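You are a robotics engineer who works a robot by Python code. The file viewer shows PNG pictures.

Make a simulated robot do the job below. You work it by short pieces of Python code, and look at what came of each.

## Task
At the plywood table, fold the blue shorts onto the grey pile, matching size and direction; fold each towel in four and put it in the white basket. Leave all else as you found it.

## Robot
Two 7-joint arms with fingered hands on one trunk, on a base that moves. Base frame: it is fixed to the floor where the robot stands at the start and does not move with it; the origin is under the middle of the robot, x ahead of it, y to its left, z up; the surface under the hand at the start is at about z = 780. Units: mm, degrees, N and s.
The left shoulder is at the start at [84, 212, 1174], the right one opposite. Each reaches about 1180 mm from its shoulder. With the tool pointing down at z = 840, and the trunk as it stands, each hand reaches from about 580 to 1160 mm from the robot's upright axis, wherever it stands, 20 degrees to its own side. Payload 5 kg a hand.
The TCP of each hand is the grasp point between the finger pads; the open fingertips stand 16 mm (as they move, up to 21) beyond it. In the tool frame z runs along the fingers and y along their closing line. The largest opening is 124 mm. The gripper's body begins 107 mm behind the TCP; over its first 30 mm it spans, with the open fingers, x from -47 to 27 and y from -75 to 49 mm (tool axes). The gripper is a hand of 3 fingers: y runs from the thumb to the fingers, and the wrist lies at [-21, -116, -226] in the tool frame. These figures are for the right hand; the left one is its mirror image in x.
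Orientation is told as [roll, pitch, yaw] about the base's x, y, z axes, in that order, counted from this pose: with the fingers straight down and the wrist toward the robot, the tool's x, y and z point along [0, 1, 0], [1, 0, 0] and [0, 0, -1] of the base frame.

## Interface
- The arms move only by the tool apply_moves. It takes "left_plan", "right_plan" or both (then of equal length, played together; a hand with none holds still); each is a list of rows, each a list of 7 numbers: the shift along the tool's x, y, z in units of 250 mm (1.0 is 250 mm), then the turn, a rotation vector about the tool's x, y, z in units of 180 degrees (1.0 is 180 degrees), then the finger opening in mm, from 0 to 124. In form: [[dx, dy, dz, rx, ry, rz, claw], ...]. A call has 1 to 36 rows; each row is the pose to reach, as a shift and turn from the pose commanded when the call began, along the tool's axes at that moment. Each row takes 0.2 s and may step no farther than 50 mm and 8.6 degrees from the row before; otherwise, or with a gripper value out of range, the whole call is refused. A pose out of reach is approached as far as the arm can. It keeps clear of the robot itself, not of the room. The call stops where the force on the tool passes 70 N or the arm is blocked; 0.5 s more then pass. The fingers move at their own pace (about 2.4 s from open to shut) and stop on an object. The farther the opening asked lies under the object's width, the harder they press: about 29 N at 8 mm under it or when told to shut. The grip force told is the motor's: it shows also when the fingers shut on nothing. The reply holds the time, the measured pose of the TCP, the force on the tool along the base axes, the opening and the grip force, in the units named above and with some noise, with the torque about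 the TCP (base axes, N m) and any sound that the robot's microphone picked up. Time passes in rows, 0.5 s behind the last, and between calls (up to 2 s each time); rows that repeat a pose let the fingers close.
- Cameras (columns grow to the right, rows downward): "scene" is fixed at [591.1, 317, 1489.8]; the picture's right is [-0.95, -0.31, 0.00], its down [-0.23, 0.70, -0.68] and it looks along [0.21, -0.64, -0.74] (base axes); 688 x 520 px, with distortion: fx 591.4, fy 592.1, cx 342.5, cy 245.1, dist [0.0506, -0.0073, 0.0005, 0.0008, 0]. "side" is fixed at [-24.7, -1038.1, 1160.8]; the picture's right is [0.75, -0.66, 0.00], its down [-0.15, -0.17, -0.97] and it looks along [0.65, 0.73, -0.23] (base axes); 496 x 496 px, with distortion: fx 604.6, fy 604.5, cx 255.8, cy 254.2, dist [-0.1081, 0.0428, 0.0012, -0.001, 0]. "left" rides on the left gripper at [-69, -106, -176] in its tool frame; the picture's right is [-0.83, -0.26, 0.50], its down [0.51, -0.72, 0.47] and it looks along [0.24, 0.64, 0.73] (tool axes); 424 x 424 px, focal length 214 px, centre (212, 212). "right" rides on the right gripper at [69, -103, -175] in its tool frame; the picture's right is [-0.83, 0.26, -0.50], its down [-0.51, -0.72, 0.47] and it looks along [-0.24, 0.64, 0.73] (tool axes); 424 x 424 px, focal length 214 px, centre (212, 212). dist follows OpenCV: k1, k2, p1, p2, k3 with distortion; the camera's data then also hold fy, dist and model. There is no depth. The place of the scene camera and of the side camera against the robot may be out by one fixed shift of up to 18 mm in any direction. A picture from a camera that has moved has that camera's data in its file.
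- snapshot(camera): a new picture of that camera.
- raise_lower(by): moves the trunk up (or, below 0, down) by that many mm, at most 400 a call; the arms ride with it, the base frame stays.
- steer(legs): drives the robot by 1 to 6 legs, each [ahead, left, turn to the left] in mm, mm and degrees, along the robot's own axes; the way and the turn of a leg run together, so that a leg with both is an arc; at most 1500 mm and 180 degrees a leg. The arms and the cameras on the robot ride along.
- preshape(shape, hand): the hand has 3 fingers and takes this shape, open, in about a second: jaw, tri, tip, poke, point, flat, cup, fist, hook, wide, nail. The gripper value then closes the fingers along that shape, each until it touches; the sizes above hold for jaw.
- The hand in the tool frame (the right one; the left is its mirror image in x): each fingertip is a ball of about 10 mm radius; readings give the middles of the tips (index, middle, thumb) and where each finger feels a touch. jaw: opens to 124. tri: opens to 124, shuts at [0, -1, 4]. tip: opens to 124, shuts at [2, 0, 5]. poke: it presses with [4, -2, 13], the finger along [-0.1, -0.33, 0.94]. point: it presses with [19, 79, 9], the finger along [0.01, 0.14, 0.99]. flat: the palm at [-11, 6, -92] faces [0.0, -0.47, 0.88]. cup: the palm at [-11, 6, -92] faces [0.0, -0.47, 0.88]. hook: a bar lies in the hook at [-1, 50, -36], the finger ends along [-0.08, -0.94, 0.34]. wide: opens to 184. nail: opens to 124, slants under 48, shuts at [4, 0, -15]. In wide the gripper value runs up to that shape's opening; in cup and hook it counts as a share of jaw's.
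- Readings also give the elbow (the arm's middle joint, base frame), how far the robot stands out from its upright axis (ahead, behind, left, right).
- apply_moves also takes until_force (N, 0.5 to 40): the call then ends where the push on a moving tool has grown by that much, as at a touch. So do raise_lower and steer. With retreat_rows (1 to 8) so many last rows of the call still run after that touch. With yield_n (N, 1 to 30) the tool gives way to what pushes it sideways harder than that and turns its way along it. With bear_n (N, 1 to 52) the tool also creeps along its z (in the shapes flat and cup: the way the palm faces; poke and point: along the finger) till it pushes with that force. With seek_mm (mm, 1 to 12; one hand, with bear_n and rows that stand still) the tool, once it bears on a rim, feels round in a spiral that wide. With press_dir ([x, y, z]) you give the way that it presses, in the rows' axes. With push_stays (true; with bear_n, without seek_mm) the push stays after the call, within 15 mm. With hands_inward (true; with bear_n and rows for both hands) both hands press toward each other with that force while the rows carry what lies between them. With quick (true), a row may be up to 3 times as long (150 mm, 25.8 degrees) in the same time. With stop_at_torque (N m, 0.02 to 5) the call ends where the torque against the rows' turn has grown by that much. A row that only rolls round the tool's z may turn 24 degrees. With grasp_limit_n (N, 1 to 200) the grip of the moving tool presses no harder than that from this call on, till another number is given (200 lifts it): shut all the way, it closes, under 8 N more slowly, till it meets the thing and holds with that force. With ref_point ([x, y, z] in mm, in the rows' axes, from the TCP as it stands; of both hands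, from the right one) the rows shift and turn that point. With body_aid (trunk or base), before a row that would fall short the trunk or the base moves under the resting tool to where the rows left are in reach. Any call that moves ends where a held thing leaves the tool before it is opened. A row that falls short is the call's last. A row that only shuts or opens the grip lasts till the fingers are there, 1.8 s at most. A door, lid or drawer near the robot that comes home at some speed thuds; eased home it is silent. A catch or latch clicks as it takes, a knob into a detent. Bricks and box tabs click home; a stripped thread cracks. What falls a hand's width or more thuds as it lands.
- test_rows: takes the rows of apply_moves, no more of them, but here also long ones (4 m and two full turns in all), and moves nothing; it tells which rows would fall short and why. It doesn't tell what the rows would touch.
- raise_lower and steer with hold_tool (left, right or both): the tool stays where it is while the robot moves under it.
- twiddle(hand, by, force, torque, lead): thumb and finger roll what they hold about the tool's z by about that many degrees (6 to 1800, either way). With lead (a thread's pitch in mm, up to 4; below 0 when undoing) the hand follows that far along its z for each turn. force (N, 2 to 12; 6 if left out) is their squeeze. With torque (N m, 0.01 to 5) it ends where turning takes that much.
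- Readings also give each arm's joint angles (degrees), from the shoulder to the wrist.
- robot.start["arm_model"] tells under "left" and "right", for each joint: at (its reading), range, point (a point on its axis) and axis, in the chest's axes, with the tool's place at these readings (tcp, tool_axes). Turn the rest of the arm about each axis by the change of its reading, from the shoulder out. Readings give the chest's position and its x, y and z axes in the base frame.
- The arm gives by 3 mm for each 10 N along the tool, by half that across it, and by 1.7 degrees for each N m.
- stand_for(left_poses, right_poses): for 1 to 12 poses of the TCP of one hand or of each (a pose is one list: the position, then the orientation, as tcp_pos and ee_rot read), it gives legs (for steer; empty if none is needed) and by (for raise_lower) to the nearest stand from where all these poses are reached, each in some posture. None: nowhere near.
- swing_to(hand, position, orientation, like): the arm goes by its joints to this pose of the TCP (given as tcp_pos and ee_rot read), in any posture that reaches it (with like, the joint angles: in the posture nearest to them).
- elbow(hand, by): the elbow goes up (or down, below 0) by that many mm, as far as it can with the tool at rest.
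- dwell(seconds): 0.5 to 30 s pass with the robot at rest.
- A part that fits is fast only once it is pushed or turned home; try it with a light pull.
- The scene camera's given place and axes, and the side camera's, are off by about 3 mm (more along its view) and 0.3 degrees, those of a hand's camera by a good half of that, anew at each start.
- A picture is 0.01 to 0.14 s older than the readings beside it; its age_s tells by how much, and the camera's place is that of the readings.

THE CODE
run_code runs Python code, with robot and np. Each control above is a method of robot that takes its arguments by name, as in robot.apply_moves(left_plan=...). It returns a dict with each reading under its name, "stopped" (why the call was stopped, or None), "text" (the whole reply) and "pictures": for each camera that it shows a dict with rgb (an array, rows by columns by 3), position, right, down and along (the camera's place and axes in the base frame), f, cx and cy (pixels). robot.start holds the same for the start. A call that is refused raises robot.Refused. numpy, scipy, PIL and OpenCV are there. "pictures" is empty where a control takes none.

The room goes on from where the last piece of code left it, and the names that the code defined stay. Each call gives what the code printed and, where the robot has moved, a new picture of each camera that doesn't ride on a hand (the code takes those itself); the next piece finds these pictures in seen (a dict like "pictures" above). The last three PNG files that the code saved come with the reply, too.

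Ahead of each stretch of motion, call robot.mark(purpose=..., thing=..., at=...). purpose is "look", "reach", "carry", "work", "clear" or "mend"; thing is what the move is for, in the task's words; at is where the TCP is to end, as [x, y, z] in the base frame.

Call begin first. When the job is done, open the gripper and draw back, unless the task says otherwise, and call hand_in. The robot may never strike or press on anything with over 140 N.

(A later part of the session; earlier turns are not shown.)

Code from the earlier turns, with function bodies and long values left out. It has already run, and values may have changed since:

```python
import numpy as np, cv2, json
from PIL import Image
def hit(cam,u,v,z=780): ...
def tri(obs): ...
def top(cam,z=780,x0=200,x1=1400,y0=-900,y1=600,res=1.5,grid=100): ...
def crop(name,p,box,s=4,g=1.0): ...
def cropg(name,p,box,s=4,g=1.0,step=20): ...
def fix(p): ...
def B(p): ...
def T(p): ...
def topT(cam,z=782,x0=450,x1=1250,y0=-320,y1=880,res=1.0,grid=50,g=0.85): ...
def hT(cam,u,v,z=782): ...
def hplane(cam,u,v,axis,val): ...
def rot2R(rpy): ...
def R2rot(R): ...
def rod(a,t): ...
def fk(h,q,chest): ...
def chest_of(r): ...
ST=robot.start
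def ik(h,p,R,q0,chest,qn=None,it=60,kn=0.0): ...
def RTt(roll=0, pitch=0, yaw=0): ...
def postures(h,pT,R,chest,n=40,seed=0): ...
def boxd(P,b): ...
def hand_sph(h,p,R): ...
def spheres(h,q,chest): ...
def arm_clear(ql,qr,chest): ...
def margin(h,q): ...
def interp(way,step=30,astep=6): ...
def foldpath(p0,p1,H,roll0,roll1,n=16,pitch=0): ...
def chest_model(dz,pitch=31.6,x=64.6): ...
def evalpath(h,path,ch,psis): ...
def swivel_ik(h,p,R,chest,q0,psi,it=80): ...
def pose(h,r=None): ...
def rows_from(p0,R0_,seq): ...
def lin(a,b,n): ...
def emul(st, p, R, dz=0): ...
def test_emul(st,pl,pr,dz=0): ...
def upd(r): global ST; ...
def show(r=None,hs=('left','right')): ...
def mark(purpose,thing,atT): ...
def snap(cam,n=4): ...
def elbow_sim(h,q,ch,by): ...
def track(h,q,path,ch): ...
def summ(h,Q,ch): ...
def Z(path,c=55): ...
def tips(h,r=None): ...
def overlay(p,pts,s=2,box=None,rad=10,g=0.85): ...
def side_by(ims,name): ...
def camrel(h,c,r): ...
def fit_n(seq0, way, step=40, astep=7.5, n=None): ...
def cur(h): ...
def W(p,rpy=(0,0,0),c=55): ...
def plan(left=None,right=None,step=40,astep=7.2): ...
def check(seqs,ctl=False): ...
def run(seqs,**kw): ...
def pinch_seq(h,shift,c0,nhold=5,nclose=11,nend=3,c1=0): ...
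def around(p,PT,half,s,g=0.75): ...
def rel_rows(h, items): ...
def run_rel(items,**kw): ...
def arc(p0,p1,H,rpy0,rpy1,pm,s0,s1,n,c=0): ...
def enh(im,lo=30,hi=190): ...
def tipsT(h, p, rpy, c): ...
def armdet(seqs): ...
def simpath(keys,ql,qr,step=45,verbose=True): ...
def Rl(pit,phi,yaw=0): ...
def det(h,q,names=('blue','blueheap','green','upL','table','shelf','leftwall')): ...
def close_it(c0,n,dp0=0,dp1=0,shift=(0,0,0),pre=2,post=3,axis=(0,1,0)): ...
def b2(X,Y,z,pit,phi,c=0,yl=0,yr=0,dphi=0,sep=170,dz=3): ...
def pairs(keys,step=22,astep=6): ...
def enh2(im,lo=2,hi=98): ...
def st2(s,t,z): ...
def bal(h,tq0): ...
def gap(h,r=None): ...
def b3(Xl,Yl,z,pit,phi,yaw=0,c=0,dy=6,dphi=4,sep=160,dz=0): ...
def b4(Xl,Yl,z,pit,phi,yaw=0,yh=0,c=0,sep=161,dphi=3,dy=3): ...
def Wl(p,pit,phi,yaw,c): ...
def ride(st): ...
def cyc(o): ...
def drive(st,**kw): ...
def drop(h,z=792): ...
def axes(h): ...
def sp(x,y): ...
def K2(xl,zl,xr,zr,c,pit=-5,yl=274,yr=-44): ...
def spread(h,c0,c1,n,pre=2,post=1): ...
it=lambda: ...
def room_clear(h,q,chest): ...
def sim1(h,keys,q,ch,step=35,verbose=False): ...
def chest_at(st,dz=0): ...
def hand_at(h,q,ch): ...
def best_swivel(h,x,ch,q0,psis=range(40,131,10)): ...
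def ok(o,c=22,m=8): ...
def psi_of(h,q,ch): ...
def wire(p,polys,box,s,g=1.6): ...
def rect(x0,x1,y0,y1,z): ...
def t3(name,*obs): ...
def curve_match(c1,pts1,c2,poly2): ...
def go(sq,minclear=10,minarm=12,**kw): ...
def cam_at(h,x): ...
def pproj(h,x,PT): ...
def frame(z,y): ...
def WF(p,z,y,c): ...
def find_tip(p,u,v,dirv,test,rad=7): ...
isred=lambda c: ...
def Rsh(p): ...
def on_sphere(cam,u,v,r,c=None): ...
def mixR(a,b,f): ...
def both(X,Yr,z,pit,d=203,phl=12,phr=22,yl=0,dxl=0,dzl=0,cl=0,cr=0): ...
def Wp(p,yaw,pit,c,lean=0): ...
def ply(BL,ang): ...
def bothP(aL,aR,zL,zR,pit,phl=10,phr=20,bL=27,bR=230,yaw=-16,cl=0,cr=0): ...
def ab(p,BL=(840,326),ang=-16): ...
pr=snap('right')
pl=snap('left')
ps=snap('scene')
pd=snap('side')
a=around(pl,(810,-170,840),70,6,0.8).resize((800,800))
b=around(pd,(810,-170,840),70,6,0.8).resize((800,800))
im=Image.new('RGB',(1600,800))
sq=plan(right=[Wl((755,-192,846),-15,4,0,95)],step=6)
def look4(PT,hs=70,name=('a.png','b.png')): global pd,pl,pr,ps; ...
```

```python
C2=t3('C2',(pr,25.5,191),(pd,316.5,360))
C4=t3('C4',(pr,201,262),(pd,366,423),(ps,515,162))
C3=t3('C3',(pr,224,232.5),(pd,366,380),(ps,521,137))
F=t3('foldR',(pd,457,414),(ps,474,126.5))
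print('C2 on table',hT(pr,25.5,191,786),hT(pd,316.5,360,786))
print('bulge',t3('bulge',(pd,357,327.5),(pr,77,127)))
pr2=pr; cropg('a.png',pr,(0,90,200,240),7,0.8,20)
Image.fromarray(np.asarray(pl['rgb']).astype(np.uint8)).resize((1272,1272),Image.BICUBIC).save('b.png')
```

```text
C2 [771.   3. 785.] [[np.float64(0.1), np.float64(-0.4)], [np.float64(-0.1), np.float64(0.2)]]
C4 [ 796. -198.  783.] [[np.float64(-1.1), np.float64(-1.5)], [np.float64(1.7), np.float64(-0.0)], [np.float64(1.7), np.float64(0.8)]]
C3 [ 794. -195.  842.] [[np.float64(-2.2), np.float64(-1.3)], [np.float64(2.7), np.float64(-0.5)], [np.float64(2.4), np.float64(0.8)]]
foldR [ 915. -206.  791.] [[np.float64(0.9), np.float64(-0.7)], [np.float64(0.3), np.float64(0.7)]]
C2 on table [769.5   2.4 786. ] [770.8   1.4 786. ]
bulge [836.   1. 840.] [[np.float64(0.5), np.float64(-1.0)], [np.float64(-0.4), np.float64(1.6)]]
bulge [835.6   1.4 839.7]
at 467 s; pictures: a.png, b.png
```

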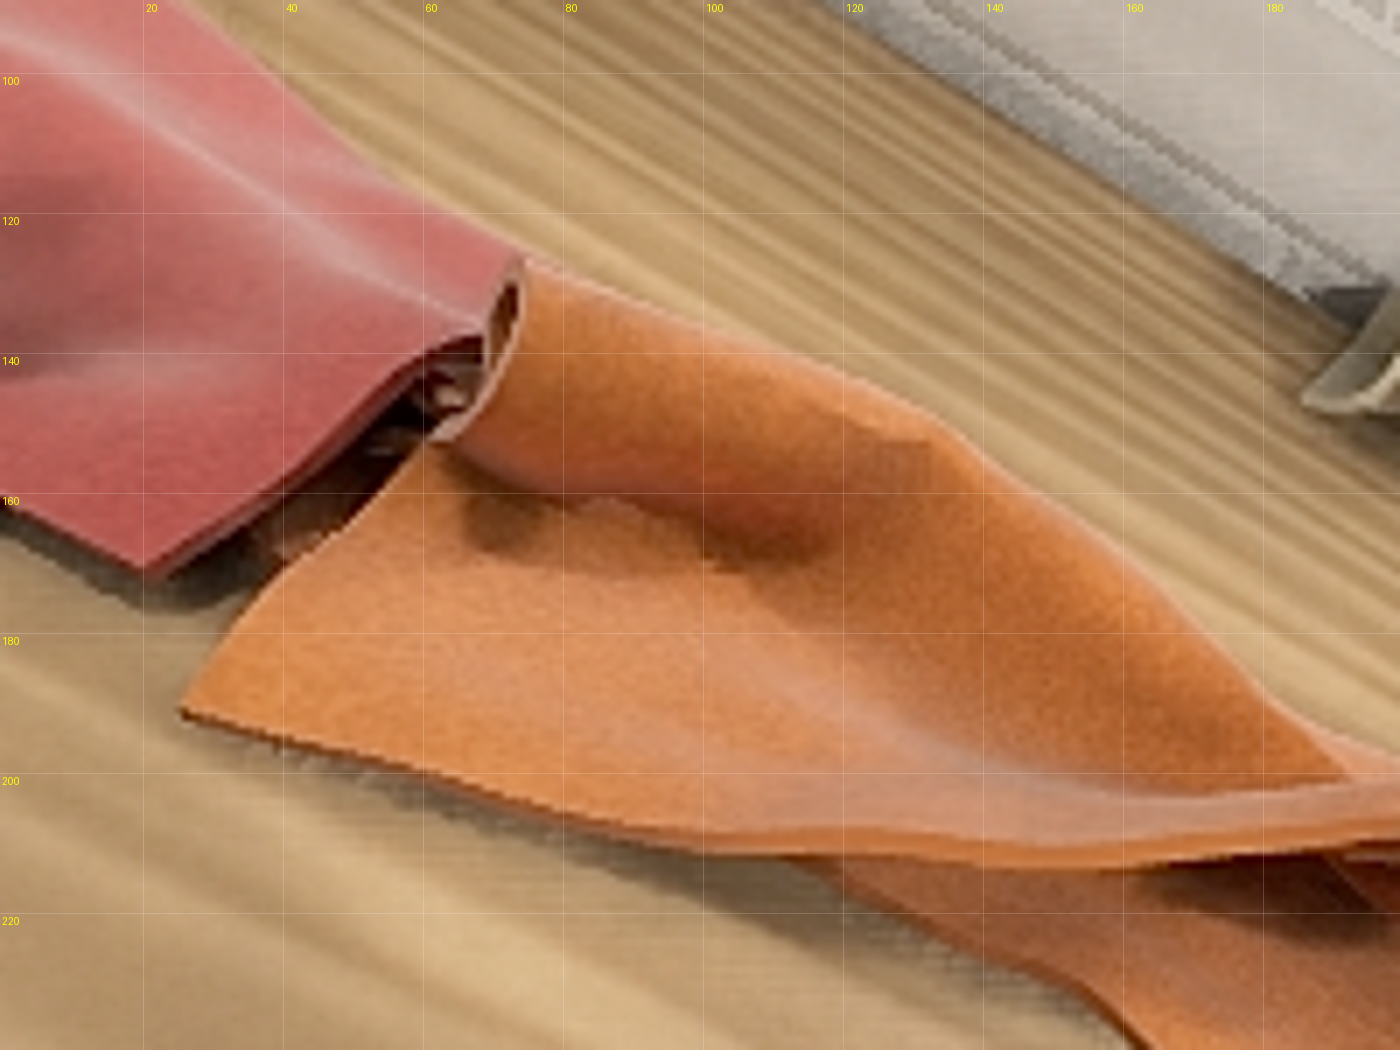

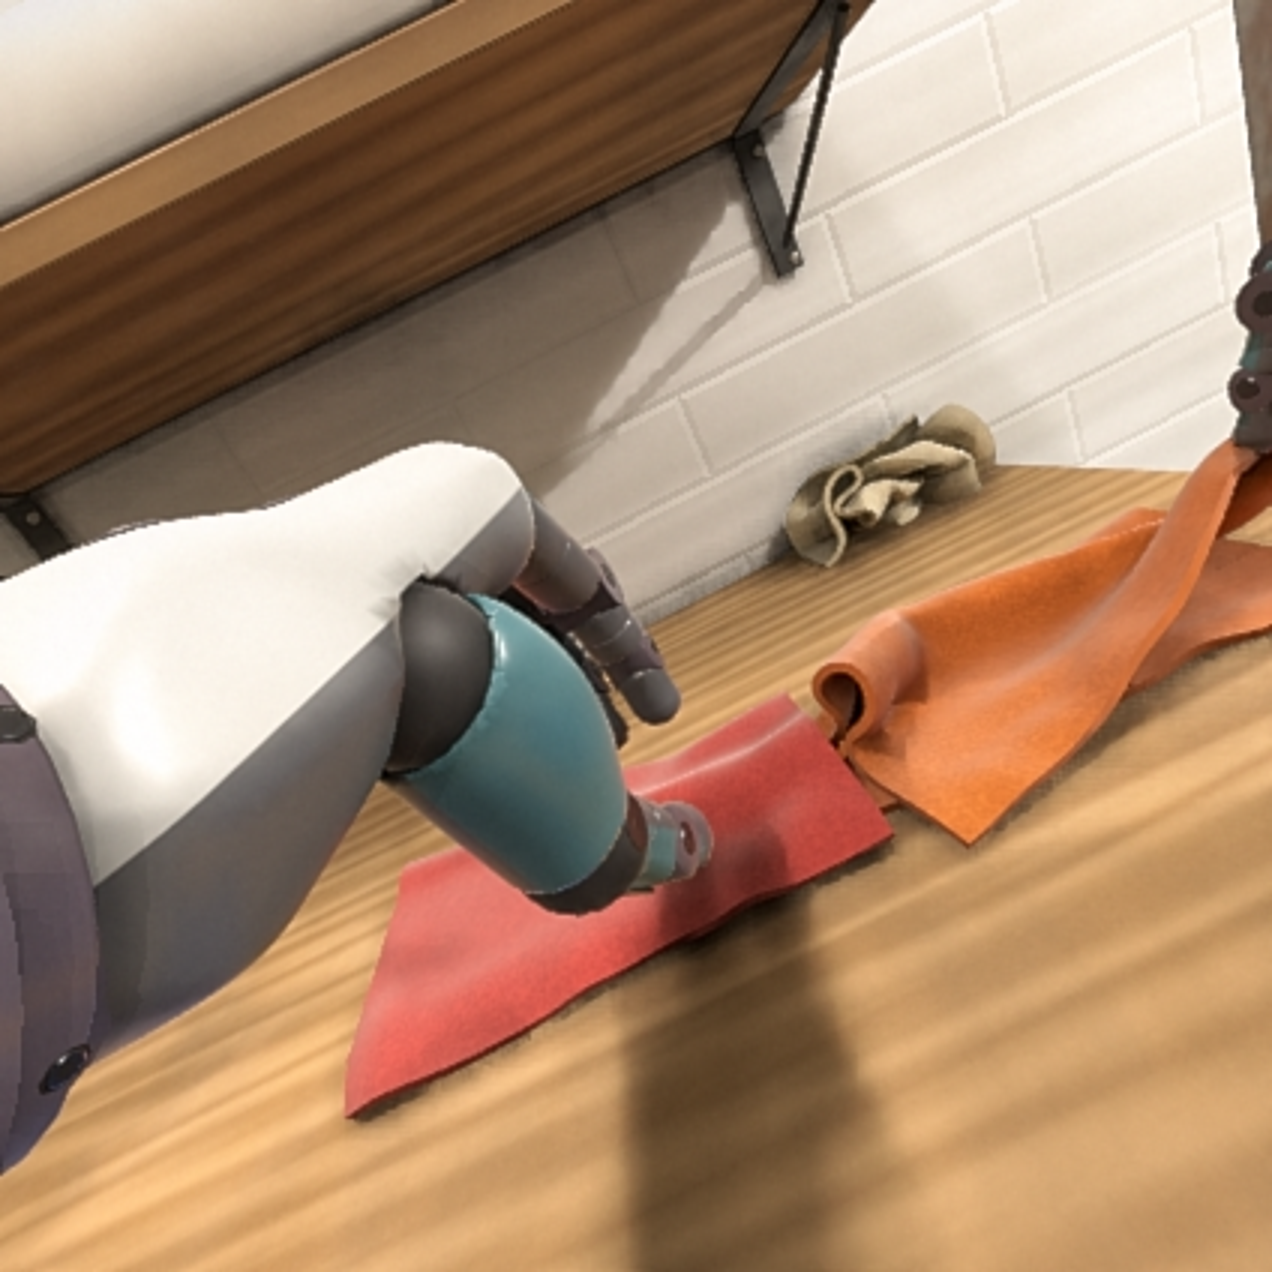

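```python
ch=chest_of(ST)
def tipoff(h,c,which=0):
    # tool-frame middle of index / middle / thumb tips for opening c
    s=1 if h=='right' else -1
    y=np.interp(c,[0,39,95,124],[10,32,58,71])
    return [np.array([8*s,y,4]),np.array([-16*s,y,4]),np.array([0,-np.interp(c,[0,39,95,124],[11,27.5,58,72]),3])][which]
def at_tip(h,PT,pit,phi,yaw,c,which=0):
    R=Rl(pit,phi,yaw); return (B(np.array(PT,float))-R@tipoff(h,c,which),R,c)
for phl,yl,phr,yr,Yl in [(-20,-15,15,5,-120),(-25,-20,20,10,-130),(-30,-25,20,15,-135),(-25,-35,20,20,-135),(-15,-35,10,25,-130)]:
    Rk=at_tip('right',(806,-186,808),-12,phr,yr,30)
    Lk=at_tip('left',(815,Yl,812),-15,phl,yl,0)
    Lm=at_tip('left',(805,Yl+60,880),-20,phl,yl,0)
    print(phl,yl,phr,yr,Yl,[T(Rk[0]+Rk[1]@tipoff('right',30,i)).round() for i in range(3)],[T(Lk[0]+Lk[1]@tipoff('left',0,i)).round() for i in range(3)])
    check(pairs([(Lm,mixR(cur('right'),Rk,0.6) if False else Rk),(Lk,Rk)],35,7))
```

```text
-20 -15 15 5 -120 [array([ 806., -186.,  808.]), array([ 809., -209.,  802.]), array([ 758., -198.,  796.])] [array([ 815., -120.,  812.]), array([823., -99., 804.]), array([ 798., -107.,  805.])]
left 9 err 0 margin 37 ('blueheap', 71) at 0 end q [ 94.  14. -78.  89.  48. -41.  42.] el [346. 325. 961.]
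right 9 err 0 margin 13 ('table', 83) at 5 end q [ 41.  68. -24. 125.  24. -58.  76.] el [ 419. -679.  991.]
arms 59
-25 -20 20 10 -130 [array([ 806., -186.,  808.]), array([ 812., -208.,  800.]), array([ 759., -202.,  796.])] [array([ 815., -130.,  812.]), array([ 825., -110.,  802.]), array([ 799., -116.,  804.])]
left 9 err 0 margin 37 ('blueheap', 73) at 0 end q [ 98.  14. -83.  85.  66. -32.  31.] el [358. 331. 990.]
right 9 err 0 margin 13 ('table', 80) at 5 end q [ 38.  72. -22. 122.  30. -45.  74.] el [ 412. -697. 1021.]
arms 55
-30 -25 20 15 -135 [array([ 806., -186.,  808.]), array([ 813., -207.,  800.]), array([ 761., -206.,  796.])] [array([ 815., -135.,  812.]), array([ 827., -117.,  800.]), array([ 800., -120.,  804.])]
left 9 err 0 margin 36 ('upL', 72) at 3 end q [102.  13. -88.  79.  93. -27.   9.] el [ 370.  329. 1013.]
right 9 err 0 margin 13 ('table', 80) at 5 end q [ 39.  75. -24. 120.  36. -39.  68.] el [ 415. -702. 1038.]
arms 50
-25 -35 20 20 -135 [array([ 806., -186.,  808.]), array([ 815., -207.,  800.]), array([ 763., -210.,  796.])] [array([ 815., -135.,  812.]), array([ 830., -119.,  802.]), array([ 803., -117.,  804.])]
left 9 err 0 margin 34 ('upL', 52) at 3 end q [103.  11. -88.  74. 104. -32.  -9.] el [ 384.  316. 1026.]
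right 9 err 0 margin 13 ('table', 80) at 5 end q [ 41.  76. -26. 118.  43. -34.  60.] el [ 418. -704. 1052.]
arms 40
-15 -35 10 25 -130 [array([ 806., -186.,  808.]), array([ 817., -207.,  804.]), array([ 765., -214.,  797.])] [array([ 815., -130.,  812.]), array([ 830., -112.,  806.]), array([ 803., -112.,  805.])]
left 9 err 0 margin 35 ('upL', 61) at 3 end q [106.  12. -91.  81.  84. -30.   8.] el [ 385.  326. 1047.]
right 9 err 0 margin 13 ('table', 86) at 5 end q [ 45.  75. -29. 120.  40. -42.  53.] el [ 427. -696. 1044.]
arms 29
at 467 s; pictures: none, as the robot has not moved
```

```python
Rk=at_tip('right',(808,-192,812),-8,10,5,45)
Lk=at_tip('left',(812,-138,816),-8,-12,-15,0)
Lm=at_tip('left',(800,-90,885),-15,-12,-15,0)
sq=pairs([(Lm,Rk),(Lk,Rk)],30,7)
check(sq)
print([T(Rk[0]+Rk[1]@tipoff('right',45,i)).round() for i in range(3)],[T(Lk[0]+Lk[1]@tipoff('left',0,i)).round() for i in range(3)])
```

```text
left 9 err 0 margin 32 ('blueheap', 73) at 0 end q [ 96.   9. -78.  88.  45. -54.  44.] el [376. 294. 977.]
right 9 err 0 margin 13 ('table', 90) at 5 end q [ 46.  67. -25. 125.  29. -67.  71.] el [ 432. -670.  989.]
arms 4
[array([ 808., -192.,  812.]), array([ 811., -215.,  808.]), array([ 744., -206.,  802.])] [array([ 812., -138.,  816.]), array([ 819., -116.,  811.]), array([ 794., -125.,  812.])]
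at 467 s; pictures: none, as the robot has not moved
```

```python
for phl,yl,phr,yr,Yl in [(-15,-15,15,5,-138),(-17,-10,15,0,-140),(-14,-5,14,0,-140),(-18,-12,14,3,-140)]:
    Rk=at_tip('right',(808,-192,813),-8,phr,yr,45)
    Lk=at_tip('left',(812,Yl,818),-8,phl,yl,0)
    Lm=at_tip('left',(800,-90,885),-15,phl,yl,0)
    print(phl,yl,phr,yr,Yl,[T(Rk[0]+Rk[1]@tipoff('right',45,i)).round() for i in range(3)],[T(Lk[0]+Lk[1]@tipoff('left',0,i)).round() for i in range(3)])
    check(pairs([(Lm,Rk),(Lk,Rk)],30,7))
```

```text
-15 -15 15 5 -138 [array([ 808., -192.,  813.]), array([ 811., -215.,  807.]), array([ 744., -206.,  803.])] [array([ 812., -138.,  818.]), array([ 819., -116.,  812.]), array([ 794., -125.,  814.])]
left 9 err 0 margin 32 ('blueheap', 73) at 0 end q [ 97.   9. -78.  88.  48. -52.  43.] el [373. 299. 978.]
right 9 err 0 margin 13 ('table', 88) at 5 end q [ 42.  70. -23. 125.  31. -60.  74.] el [ 423. -683. 1002.]
arms 28
-17 -10 15 0 -140 [array([ 808., -192.,  813.]), array([ 809., -215.,  807.]), array([ 743., -200.,  803.])] [array([ 812., -140.,  818.]), array([ 817., -118.,  811.]), array([ 793., -129.,  814.])]
left 9 err 0 margin 32 ('blueheap', 71) at 0 end q [ 94.   9. -75.  89.  43. -54.  49.] el [367. 293. 960.]
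right 9 err 0 margin 13 ('table', 88) at 5 end q [ 43.  67. -23. 126.  27. -66.  78.] el [ 424. -672.  983.]
arms 8
-14 -5 14 0 -140 [array([ 808., -192.,  813.]), array([ 809., -215.,  807.]), array([ 743., -200.,  803.])] [array([ 812., -140.,  818.]), array([ 815., -117.,  812.]), array([ 792., -130.,  814.])]
left 9 err 0 margin 30 ('blueheap', 69) at 0 end q [ 92.   7. -73.  91.  35. -61.  54.] el [367. 277. 945.]
right 9 err 0 margin 13 ('table', 89) at 5 end q [ 43.  66. -24. 126.  27. -67.  77.] el [ 426. -669.  981.]
arms -15
-18 -12 14 3 -140 [array([ 808., -192.,  813.]), array([ 810., -215.,  807.]), array([ 744., -203.,  803.])] [array([ 812., -140.,  818.]), array([ 818., -118.,  811.]), array([ 794., -128.,  814.])]
left 9 err 0 margin 32 ('blueheap', 71) at 0 end q [ 95.   9. -76.  88.  47. -52.  46.] el [367. 298. 967.]
right 9 err 0 margin 13 ('table', 89) at 5 end q [ 43.  68. -24. 125.  29. -64.  75.] el [ 425. -676.  992.]
arms 21
at 467 s; pictures: none, as the robot has not moved
```

```python
phl,yl,phr,yr,Yl=-15,-15,15,5,-138
Rk=at_tip('right',(808,-192,813),-8,phr,yr,45)
Lk=at_tip('left',(812,Yl,812),-8,phl,yl,0)
Lm=at_tip('left',(800,-95,885),-15,phl,yl,0)
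mark('mend','orange towel corner',T(Lk[0]))
sq=pairs([(Lm,Rk),(Lk,Rk)],30,7)
r=go(sq)
R=pose('left')[1]
dn=(R.T@np.array([0,0,-1.])).tolist()
r=run_rel({'left':[([0,0,0],[0,0,0],0)]*6},bear_n=8,push_stays=True,press_dir=dn)
look4((810,-160,810))
print(T(tips('right')),T(tips('left')))
```

```text
left 9 err 0 margin 32 ('blueheap', 73) at 0 end q [ 96.   9. -78.  87.  48. -52.  43.] el [372. 298. 975.]
right 9 err 0 margin 13 ('table', 88) at 5 end q [ 42.  70. -23. 125.  31. -60.  74.] el [ 423. -683. 1002.]
arms 28
t 470.2 stopped None base [-79.5, -127.8, -9.6] chest [-13.5, -141.9, 1185.5]
  left T [ 805.  -127.1  812.1] rpy [-14.9  -8.1 -14.9] F [-0.  -0.6  0.6] w 0.0 g 28.6 el [371. 296. 973.] q [ 96.   9. -77.  87.  47. -52.  43.] ('table', 90)
  right T [ 774.1 -203.6  810.4] rpy [15.3 -7.8  4.9] F [-0.1  0.   0.1] w 43.3 g 0.1 el [ 422. -683. 1007.] q [ 42.  70. -24. 124.  31. -59.  74.] ('table', 87)
  extra {"left joints allow a turn about the tool's z of": [130.0, -150.0], "right joints allow a turn about the tool's z of": [110.0, -40.0]}
t 471.7 stopped None base [-79.5, -127.8, -9.6] chest [-13.7, -141.8, 1185.5]
  left T [ 804.9 -127.6  799.2] rpy [-14.8  -8.2 -14.9] F [0.8 0.4 5.4] w 0.0 g 29.4 el [368. 293. 966.] q [ 95.   9. -78.  87.  47. -51.  43.] ('table', 78)
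  extra {'left_mean force': [-0.28, -0.66, 1.97], 'left_still pressing with': 8, 'right_mean force': [0.0, 0.17, 0.32], "left joints allow a turn about the tool's z of": [130.0, -150.0]}
   tq [18.8  1.   4. ] tips [[-7.9, 4.6, 4.8], [14.9, -0.7, 1.7], [1.0, -5.5, 2.6]]
[[ 805.  -190.6  812.4]
 [ 808.8 -213.9  806.2]
 [ 741.2 -205.4  802.5]] [[ 807.3 -137.5  797.3]
 [ 808.5 -114.2  793.7]
 [ 800.1 -126.   795.7]]
at 472 s; pictures: scene, side, a.png
```

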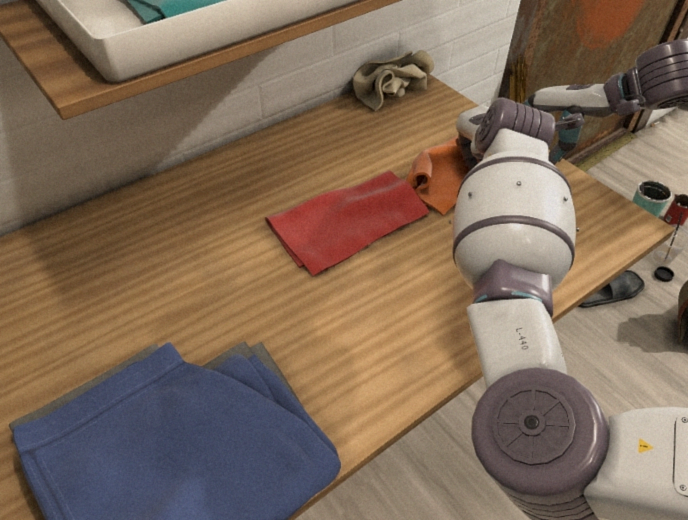

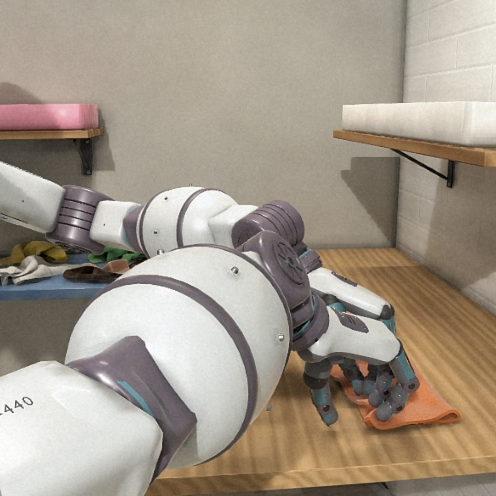

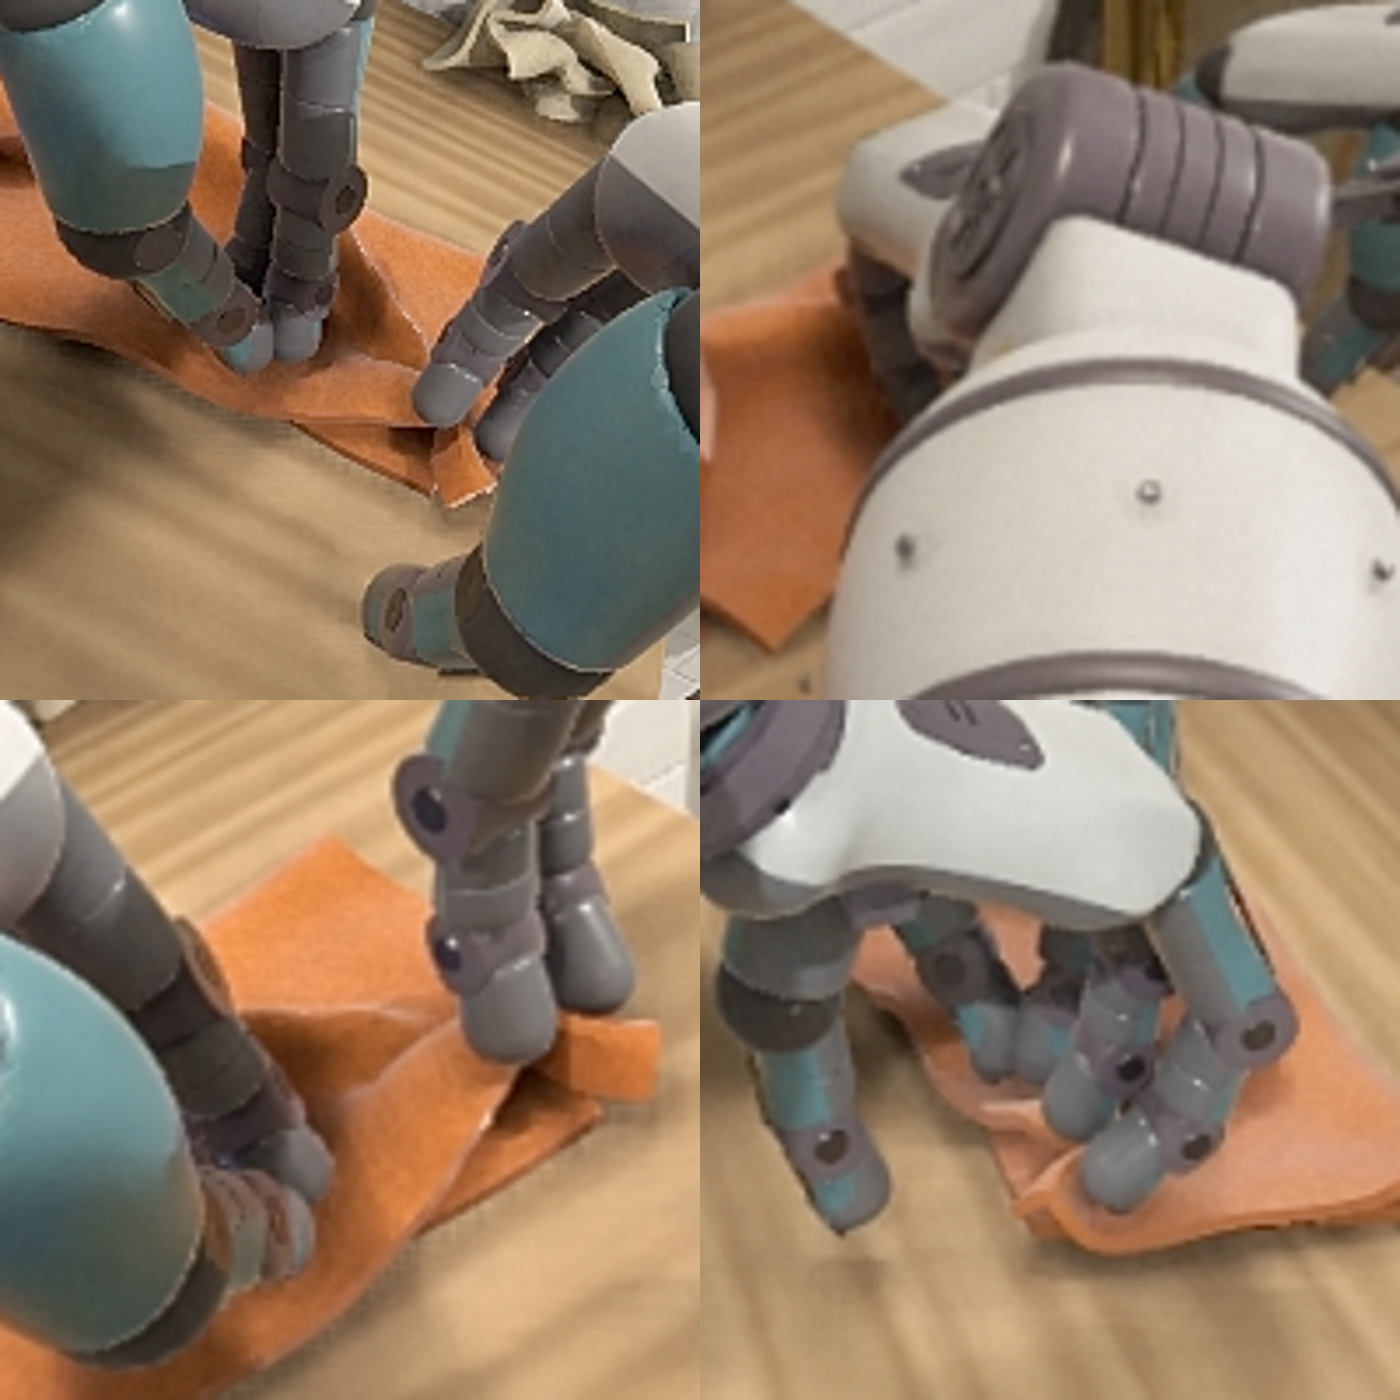

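```python
mark('mend','orange towel corner',(792,-218,862))
it=[(np.array([18,-14,52])*f,[0,0,0],45) for f in np.linspace(0,1,11)[1:]]
r=run_rel({'right':it},until_force=7)
show(r,('left',))
look4((810,-170,815))
```

```text
t 474.4 stopped None base [-79.5, -127.8, -9.7] chest [-14.0, -141.7, 1185.5]
  right T [ 792.  -218.3  862.9] rpy [15.4 -7.9  4.9] F [0.3 0.1 0. ] w 43.3 g 0.1 el [ 430. -691. 1038.] q [ 46.  73. -21. 124.  38. -60.  71.] ('table', 140)
  extra {'left_still pressing with': 8, "right joints allow a turn about the tool's z of": [110.0, -40.0]}
   tq [-2.3  3.3  1. ] tips [[9.3, 32.1, 5.3], [-15.1, 33.0, 5.2], [0.1, -33.5, 3.7]]
t 474.4 stopped None base [-79.5, -127.8, -9.7] chest [-14.0, -141.7, 1185.5]
  left T [ 805.3 -127.8  798.6] rpy [-14.8  -8.3 -15. ] F [ 0.3 -0.5  7.2] w 0.0 g 29.3 el [368. 293. 966.] q [ 95.   9. -78.  87.  47. -51.  42.] ('table', 77)
  extra {'left_still pressing with': 8, "right joints allow a turn about the tool's z of": [110.0, -40.0]}
at 474 s; pictures: scene, side, a.png
```

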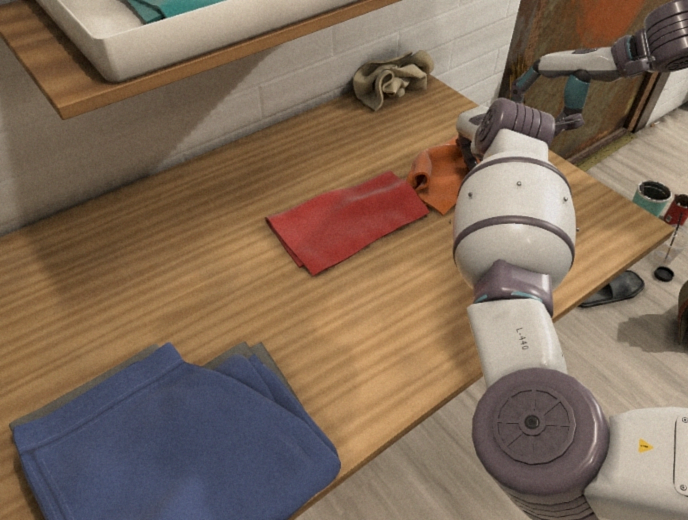

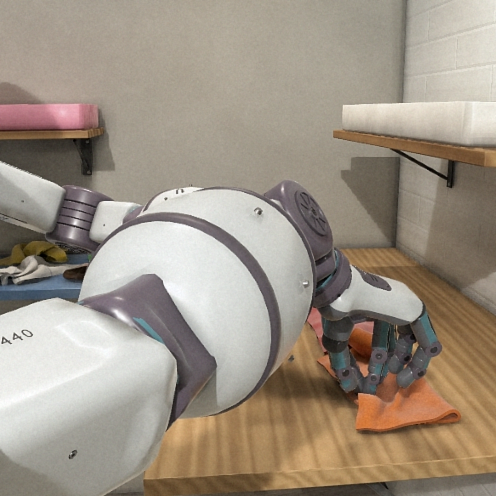

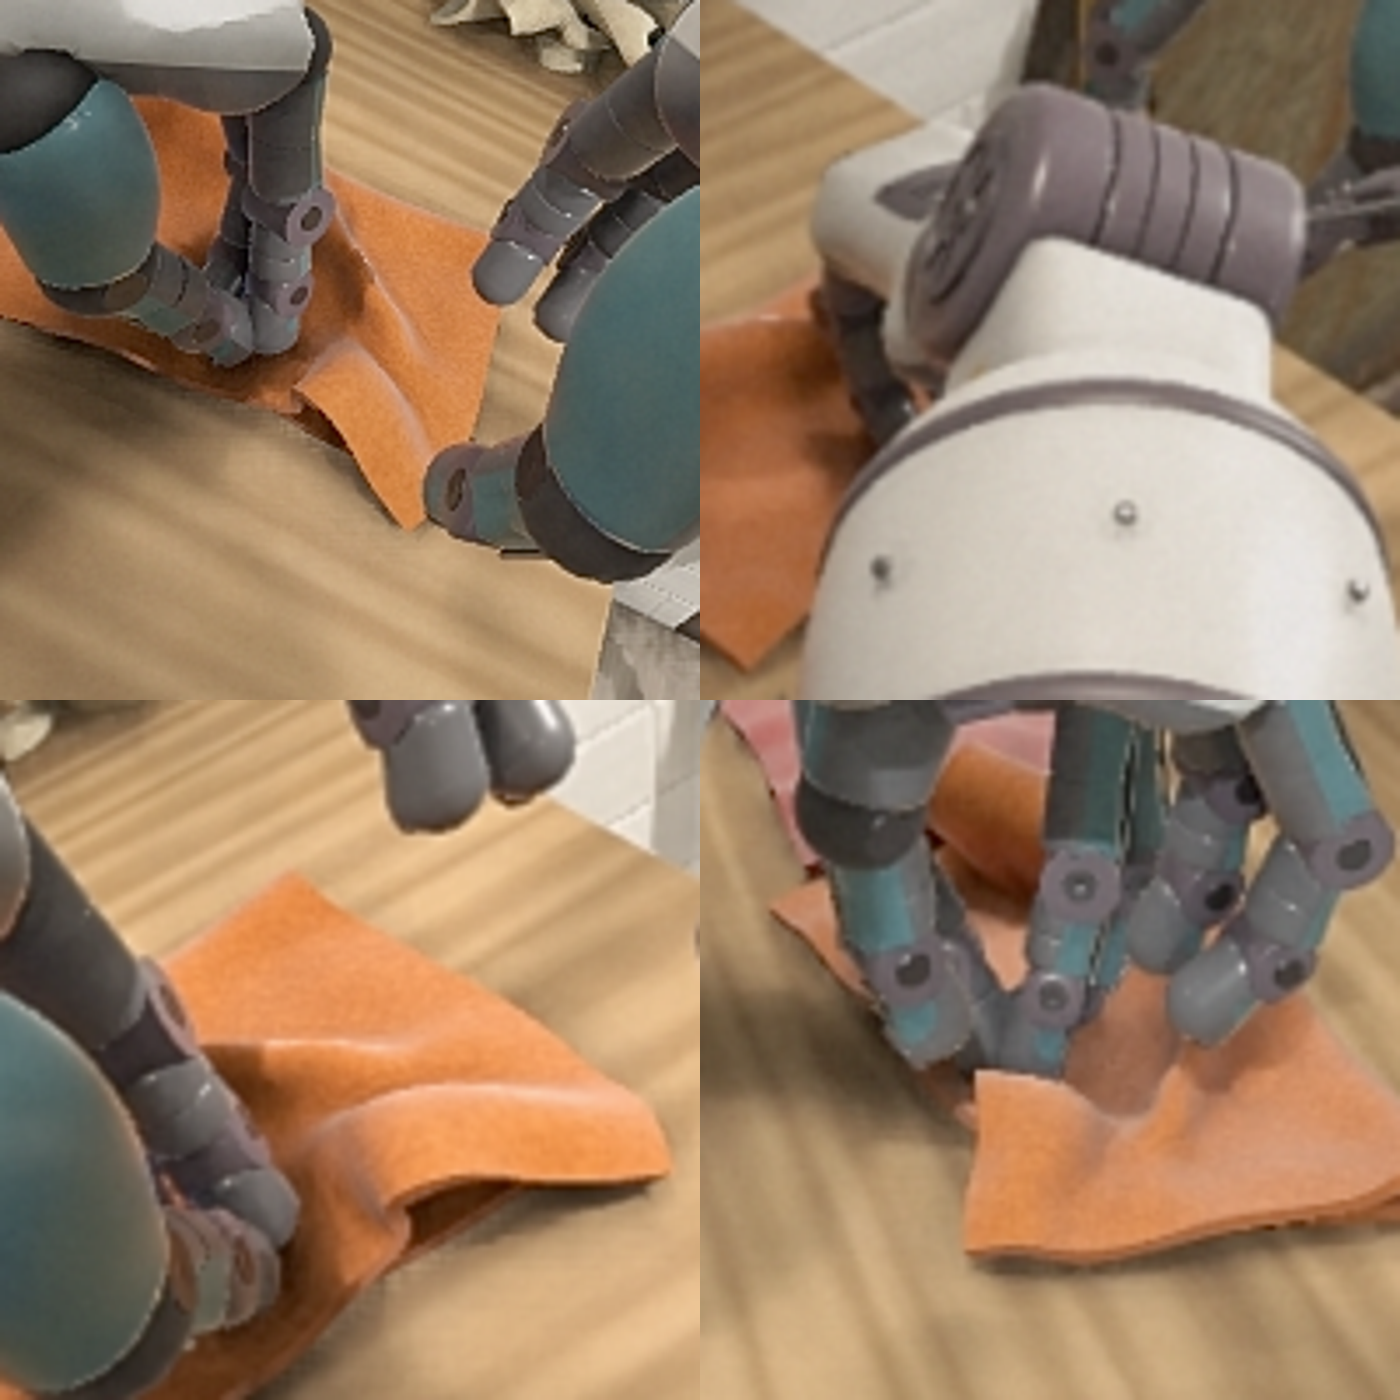

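```python
mark('clear','orange towel',(765,45,885))
sq=pairs([(Wl((803,-122,845),-8,-15,-15,0),Wl((790,-218,875),-8,13,5,45)),(Wl((765,45,890),-15,-8,-8,20),Wl((785,-205,905),-8,8,5,55))],35,7)
r=go(sq)
pr=snap('right'); pl=snap('left'); ps=snap('scene'); pd=snap('side')
im=Image.new('RGB',(1500,1000))
for i,p in enumerate((pr,ps,pl)):
    im.paste(topT(p,790,700,1000,-260,115,0.5,50).resize((750,500)) if False else topT(p,790,725,975,-260,115,0.5,50),((i%2)*750,(i//2)*500))
im.paste(cropg(None,pd,(300,320,480,440),4,0.8,0),(750,500))
im.save('a.png')
cropg('b.png',pr,(0,90,280,330),5,0.8,20)
cropg('c.png',pl,(180,150,424,380),5,0.8,20)
```

```text
left 8 err 0 margin 32 ('upL', 81) at 7 end q [ 97.  27. -73. 105.  41. -56.  48.] el [ 284.  418. 1005.]
right 8 err 0 margin 17 ('shelf', 140) at 7 end q [ 56.  69. -24. 127.  38. -76.  67.] el [ 459. -662. 1019.]
arms 40
t 476.5 stopped None base [-79.5, -127.8, -9.7] chest [-13.6, -141.5, 1184.1]
  left T [764.5  45.2 886.1] rpy [ -8.2 -14.9  -8.2] F [ 0.1 -0.2  0.7] w 18.1 g 0.0 el [ 284.  420. 1002.] q [ 97.  27. -73. 105.  41. -56.  48.] ('upL', 83)
  right T [ 784.3 -204.9  904.6] rpy [ 7.9 -8.1  4.9] F [ 0.  -0.2 -0.2] w 54.0 g 0.1 el [ 459. -663. 1018.] q [ 56.  69. -24. 127.  38. -76.  67.] ('shelf', 141)
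  extra {"left joints allow a turn about the tool's z of": [200.0, -130.0], "right joints allow a turn about the tool's z of": [100.0, -230.0]}
at 476 s; pictures: scene, side, a.png, b.png, c.png
```

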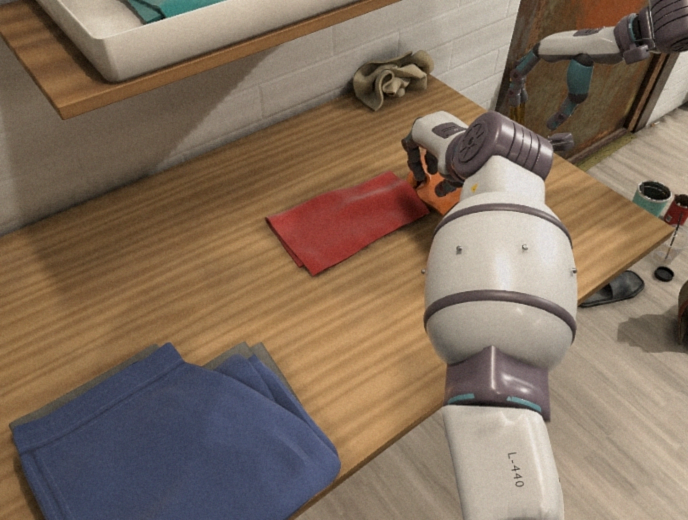

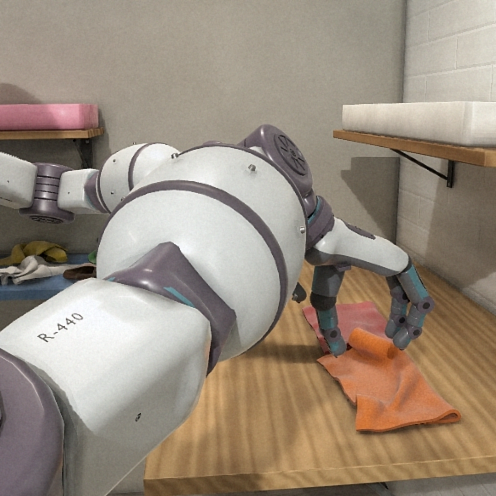

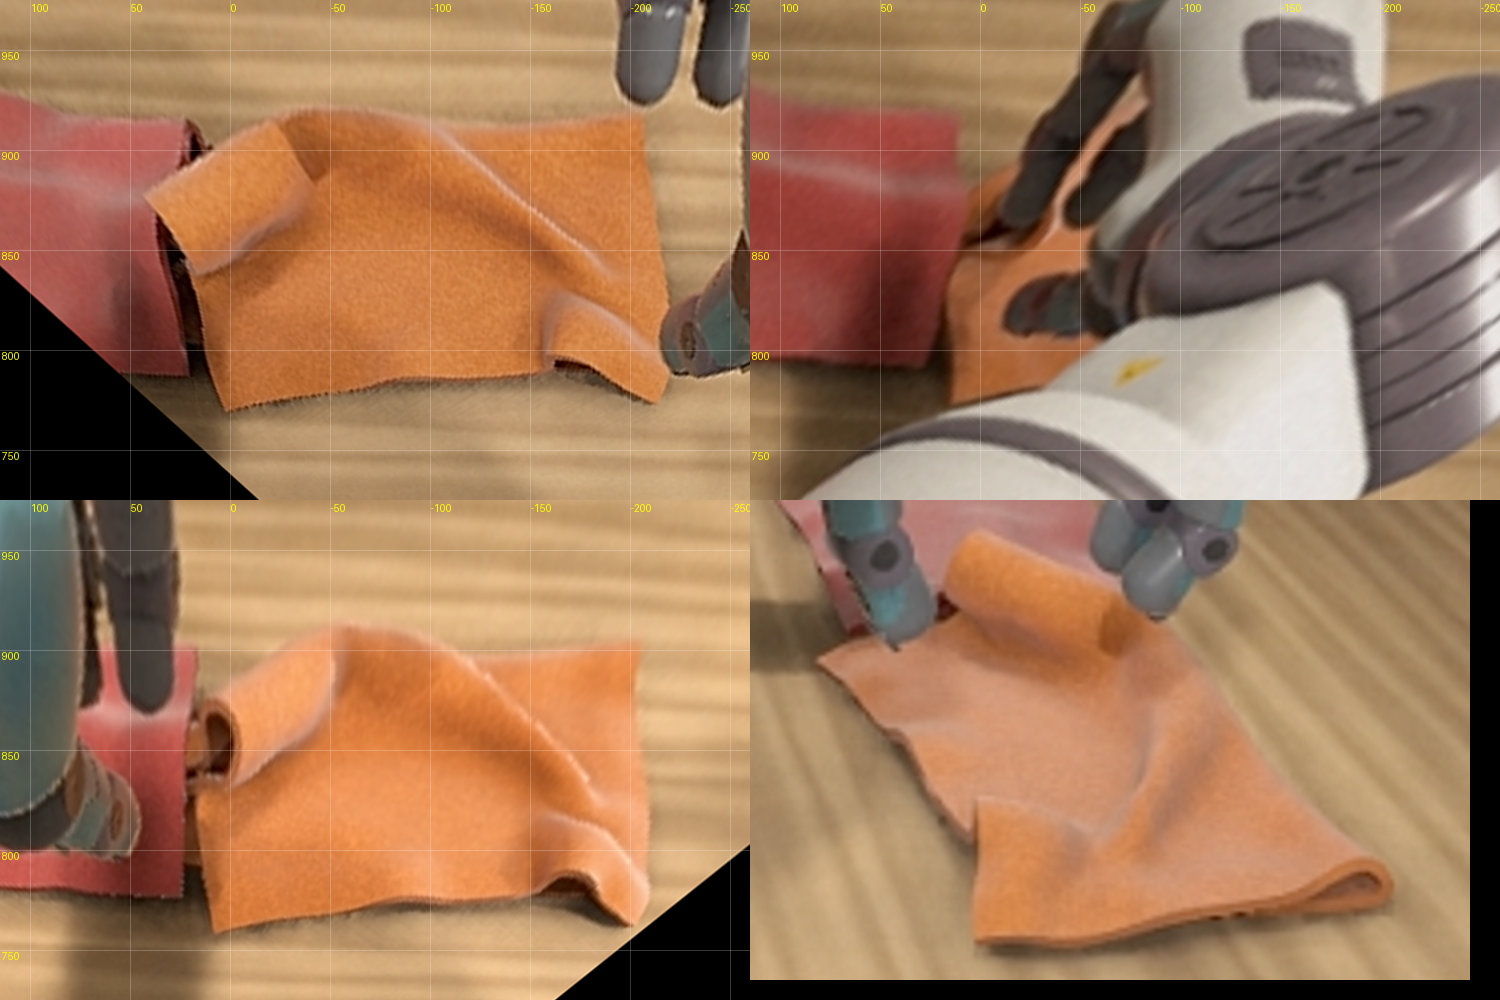

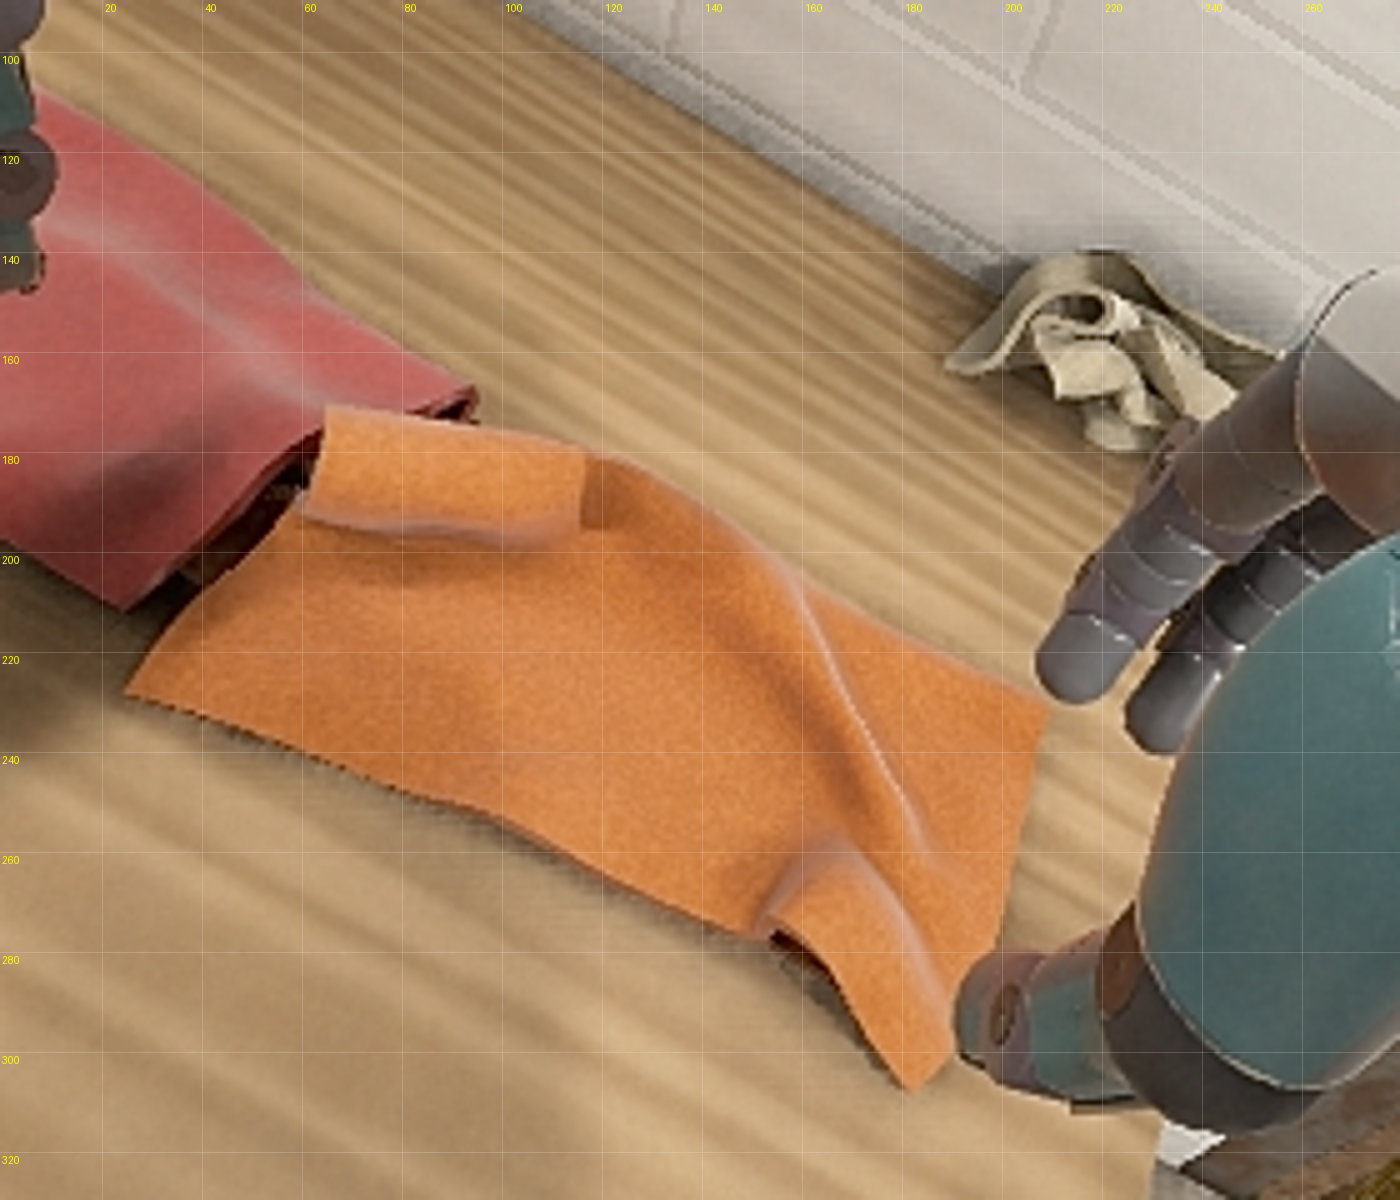

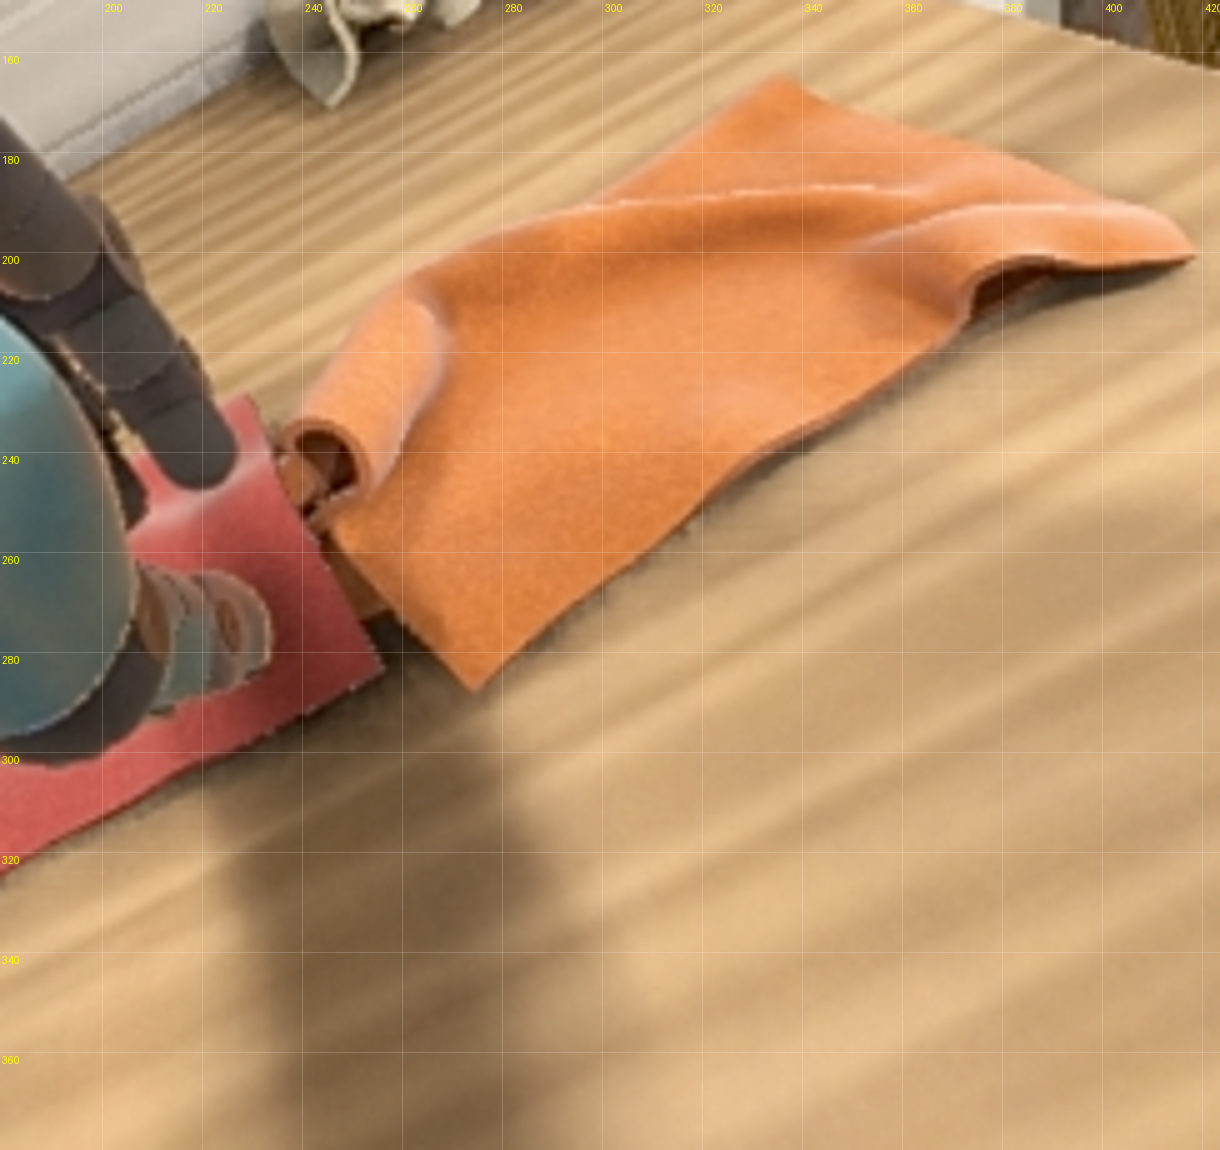

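```python
mark('mend','orange towel fold',(872,0,820))
sq=plan(left=[Wl((772,-10,850),-15,-8,-8,10),Wl((785,-24,826),-15,-8,-8,6),Wl((830,-14,824),-15,-8,-8,6),Wl((868,-6,818),-15,-8,-8,6),Wl((872,0,860),-15,-8,-8,6),Wl((850,60,890),-15,-8,-10,20)],step=16)
r=go(sq)
def lookO():
    global pr,pl,ps,pd
    pr=snap('right'); pl=snap('left'); ps=snap('scene'); pd=snap('side')
    im=Image.new('RGB',(1500,1000))
    for i,p in enumerate((pr,ps,pl)):
        im.paste(topT(p,790,725,975,-260,115,0.5,50),((i%2)*750,(i//2)*500))
    im.paste(cropg(None,pd,(300,320,480,440),4,0.8,0),(750,500))
    im.save('a.png')
lookO()
cropg('b.png',pr,(0,90,280,330),5,0.8,20)
```

```text
left 23 err 0 margin 37 ('upL', 89) at 0 end q [101.  21. -74.  89.  49. -49.  37.] el [ 328.  388. 1025.]
arms 100
t 481.4 stopped None base [-79.5, -127.8, -9.7] chest [-13.4, -141.7, 1185.4]
  left T [849.9  60.4 890.4] rpy [ -7.9 -15.1  -9.5] F [ 0.4 -0.4  0.2] w 18.9 g 0.2 el [ 327.  386. 1020.] q [100.  21. -73.  89.  48. -50.  37.] ('upL', 95)
  extra {"left joints allow a turn about the tool's z of": [170.0, -160.0]}
at 481 s; pictures: scene, side, a.png, b.png
```

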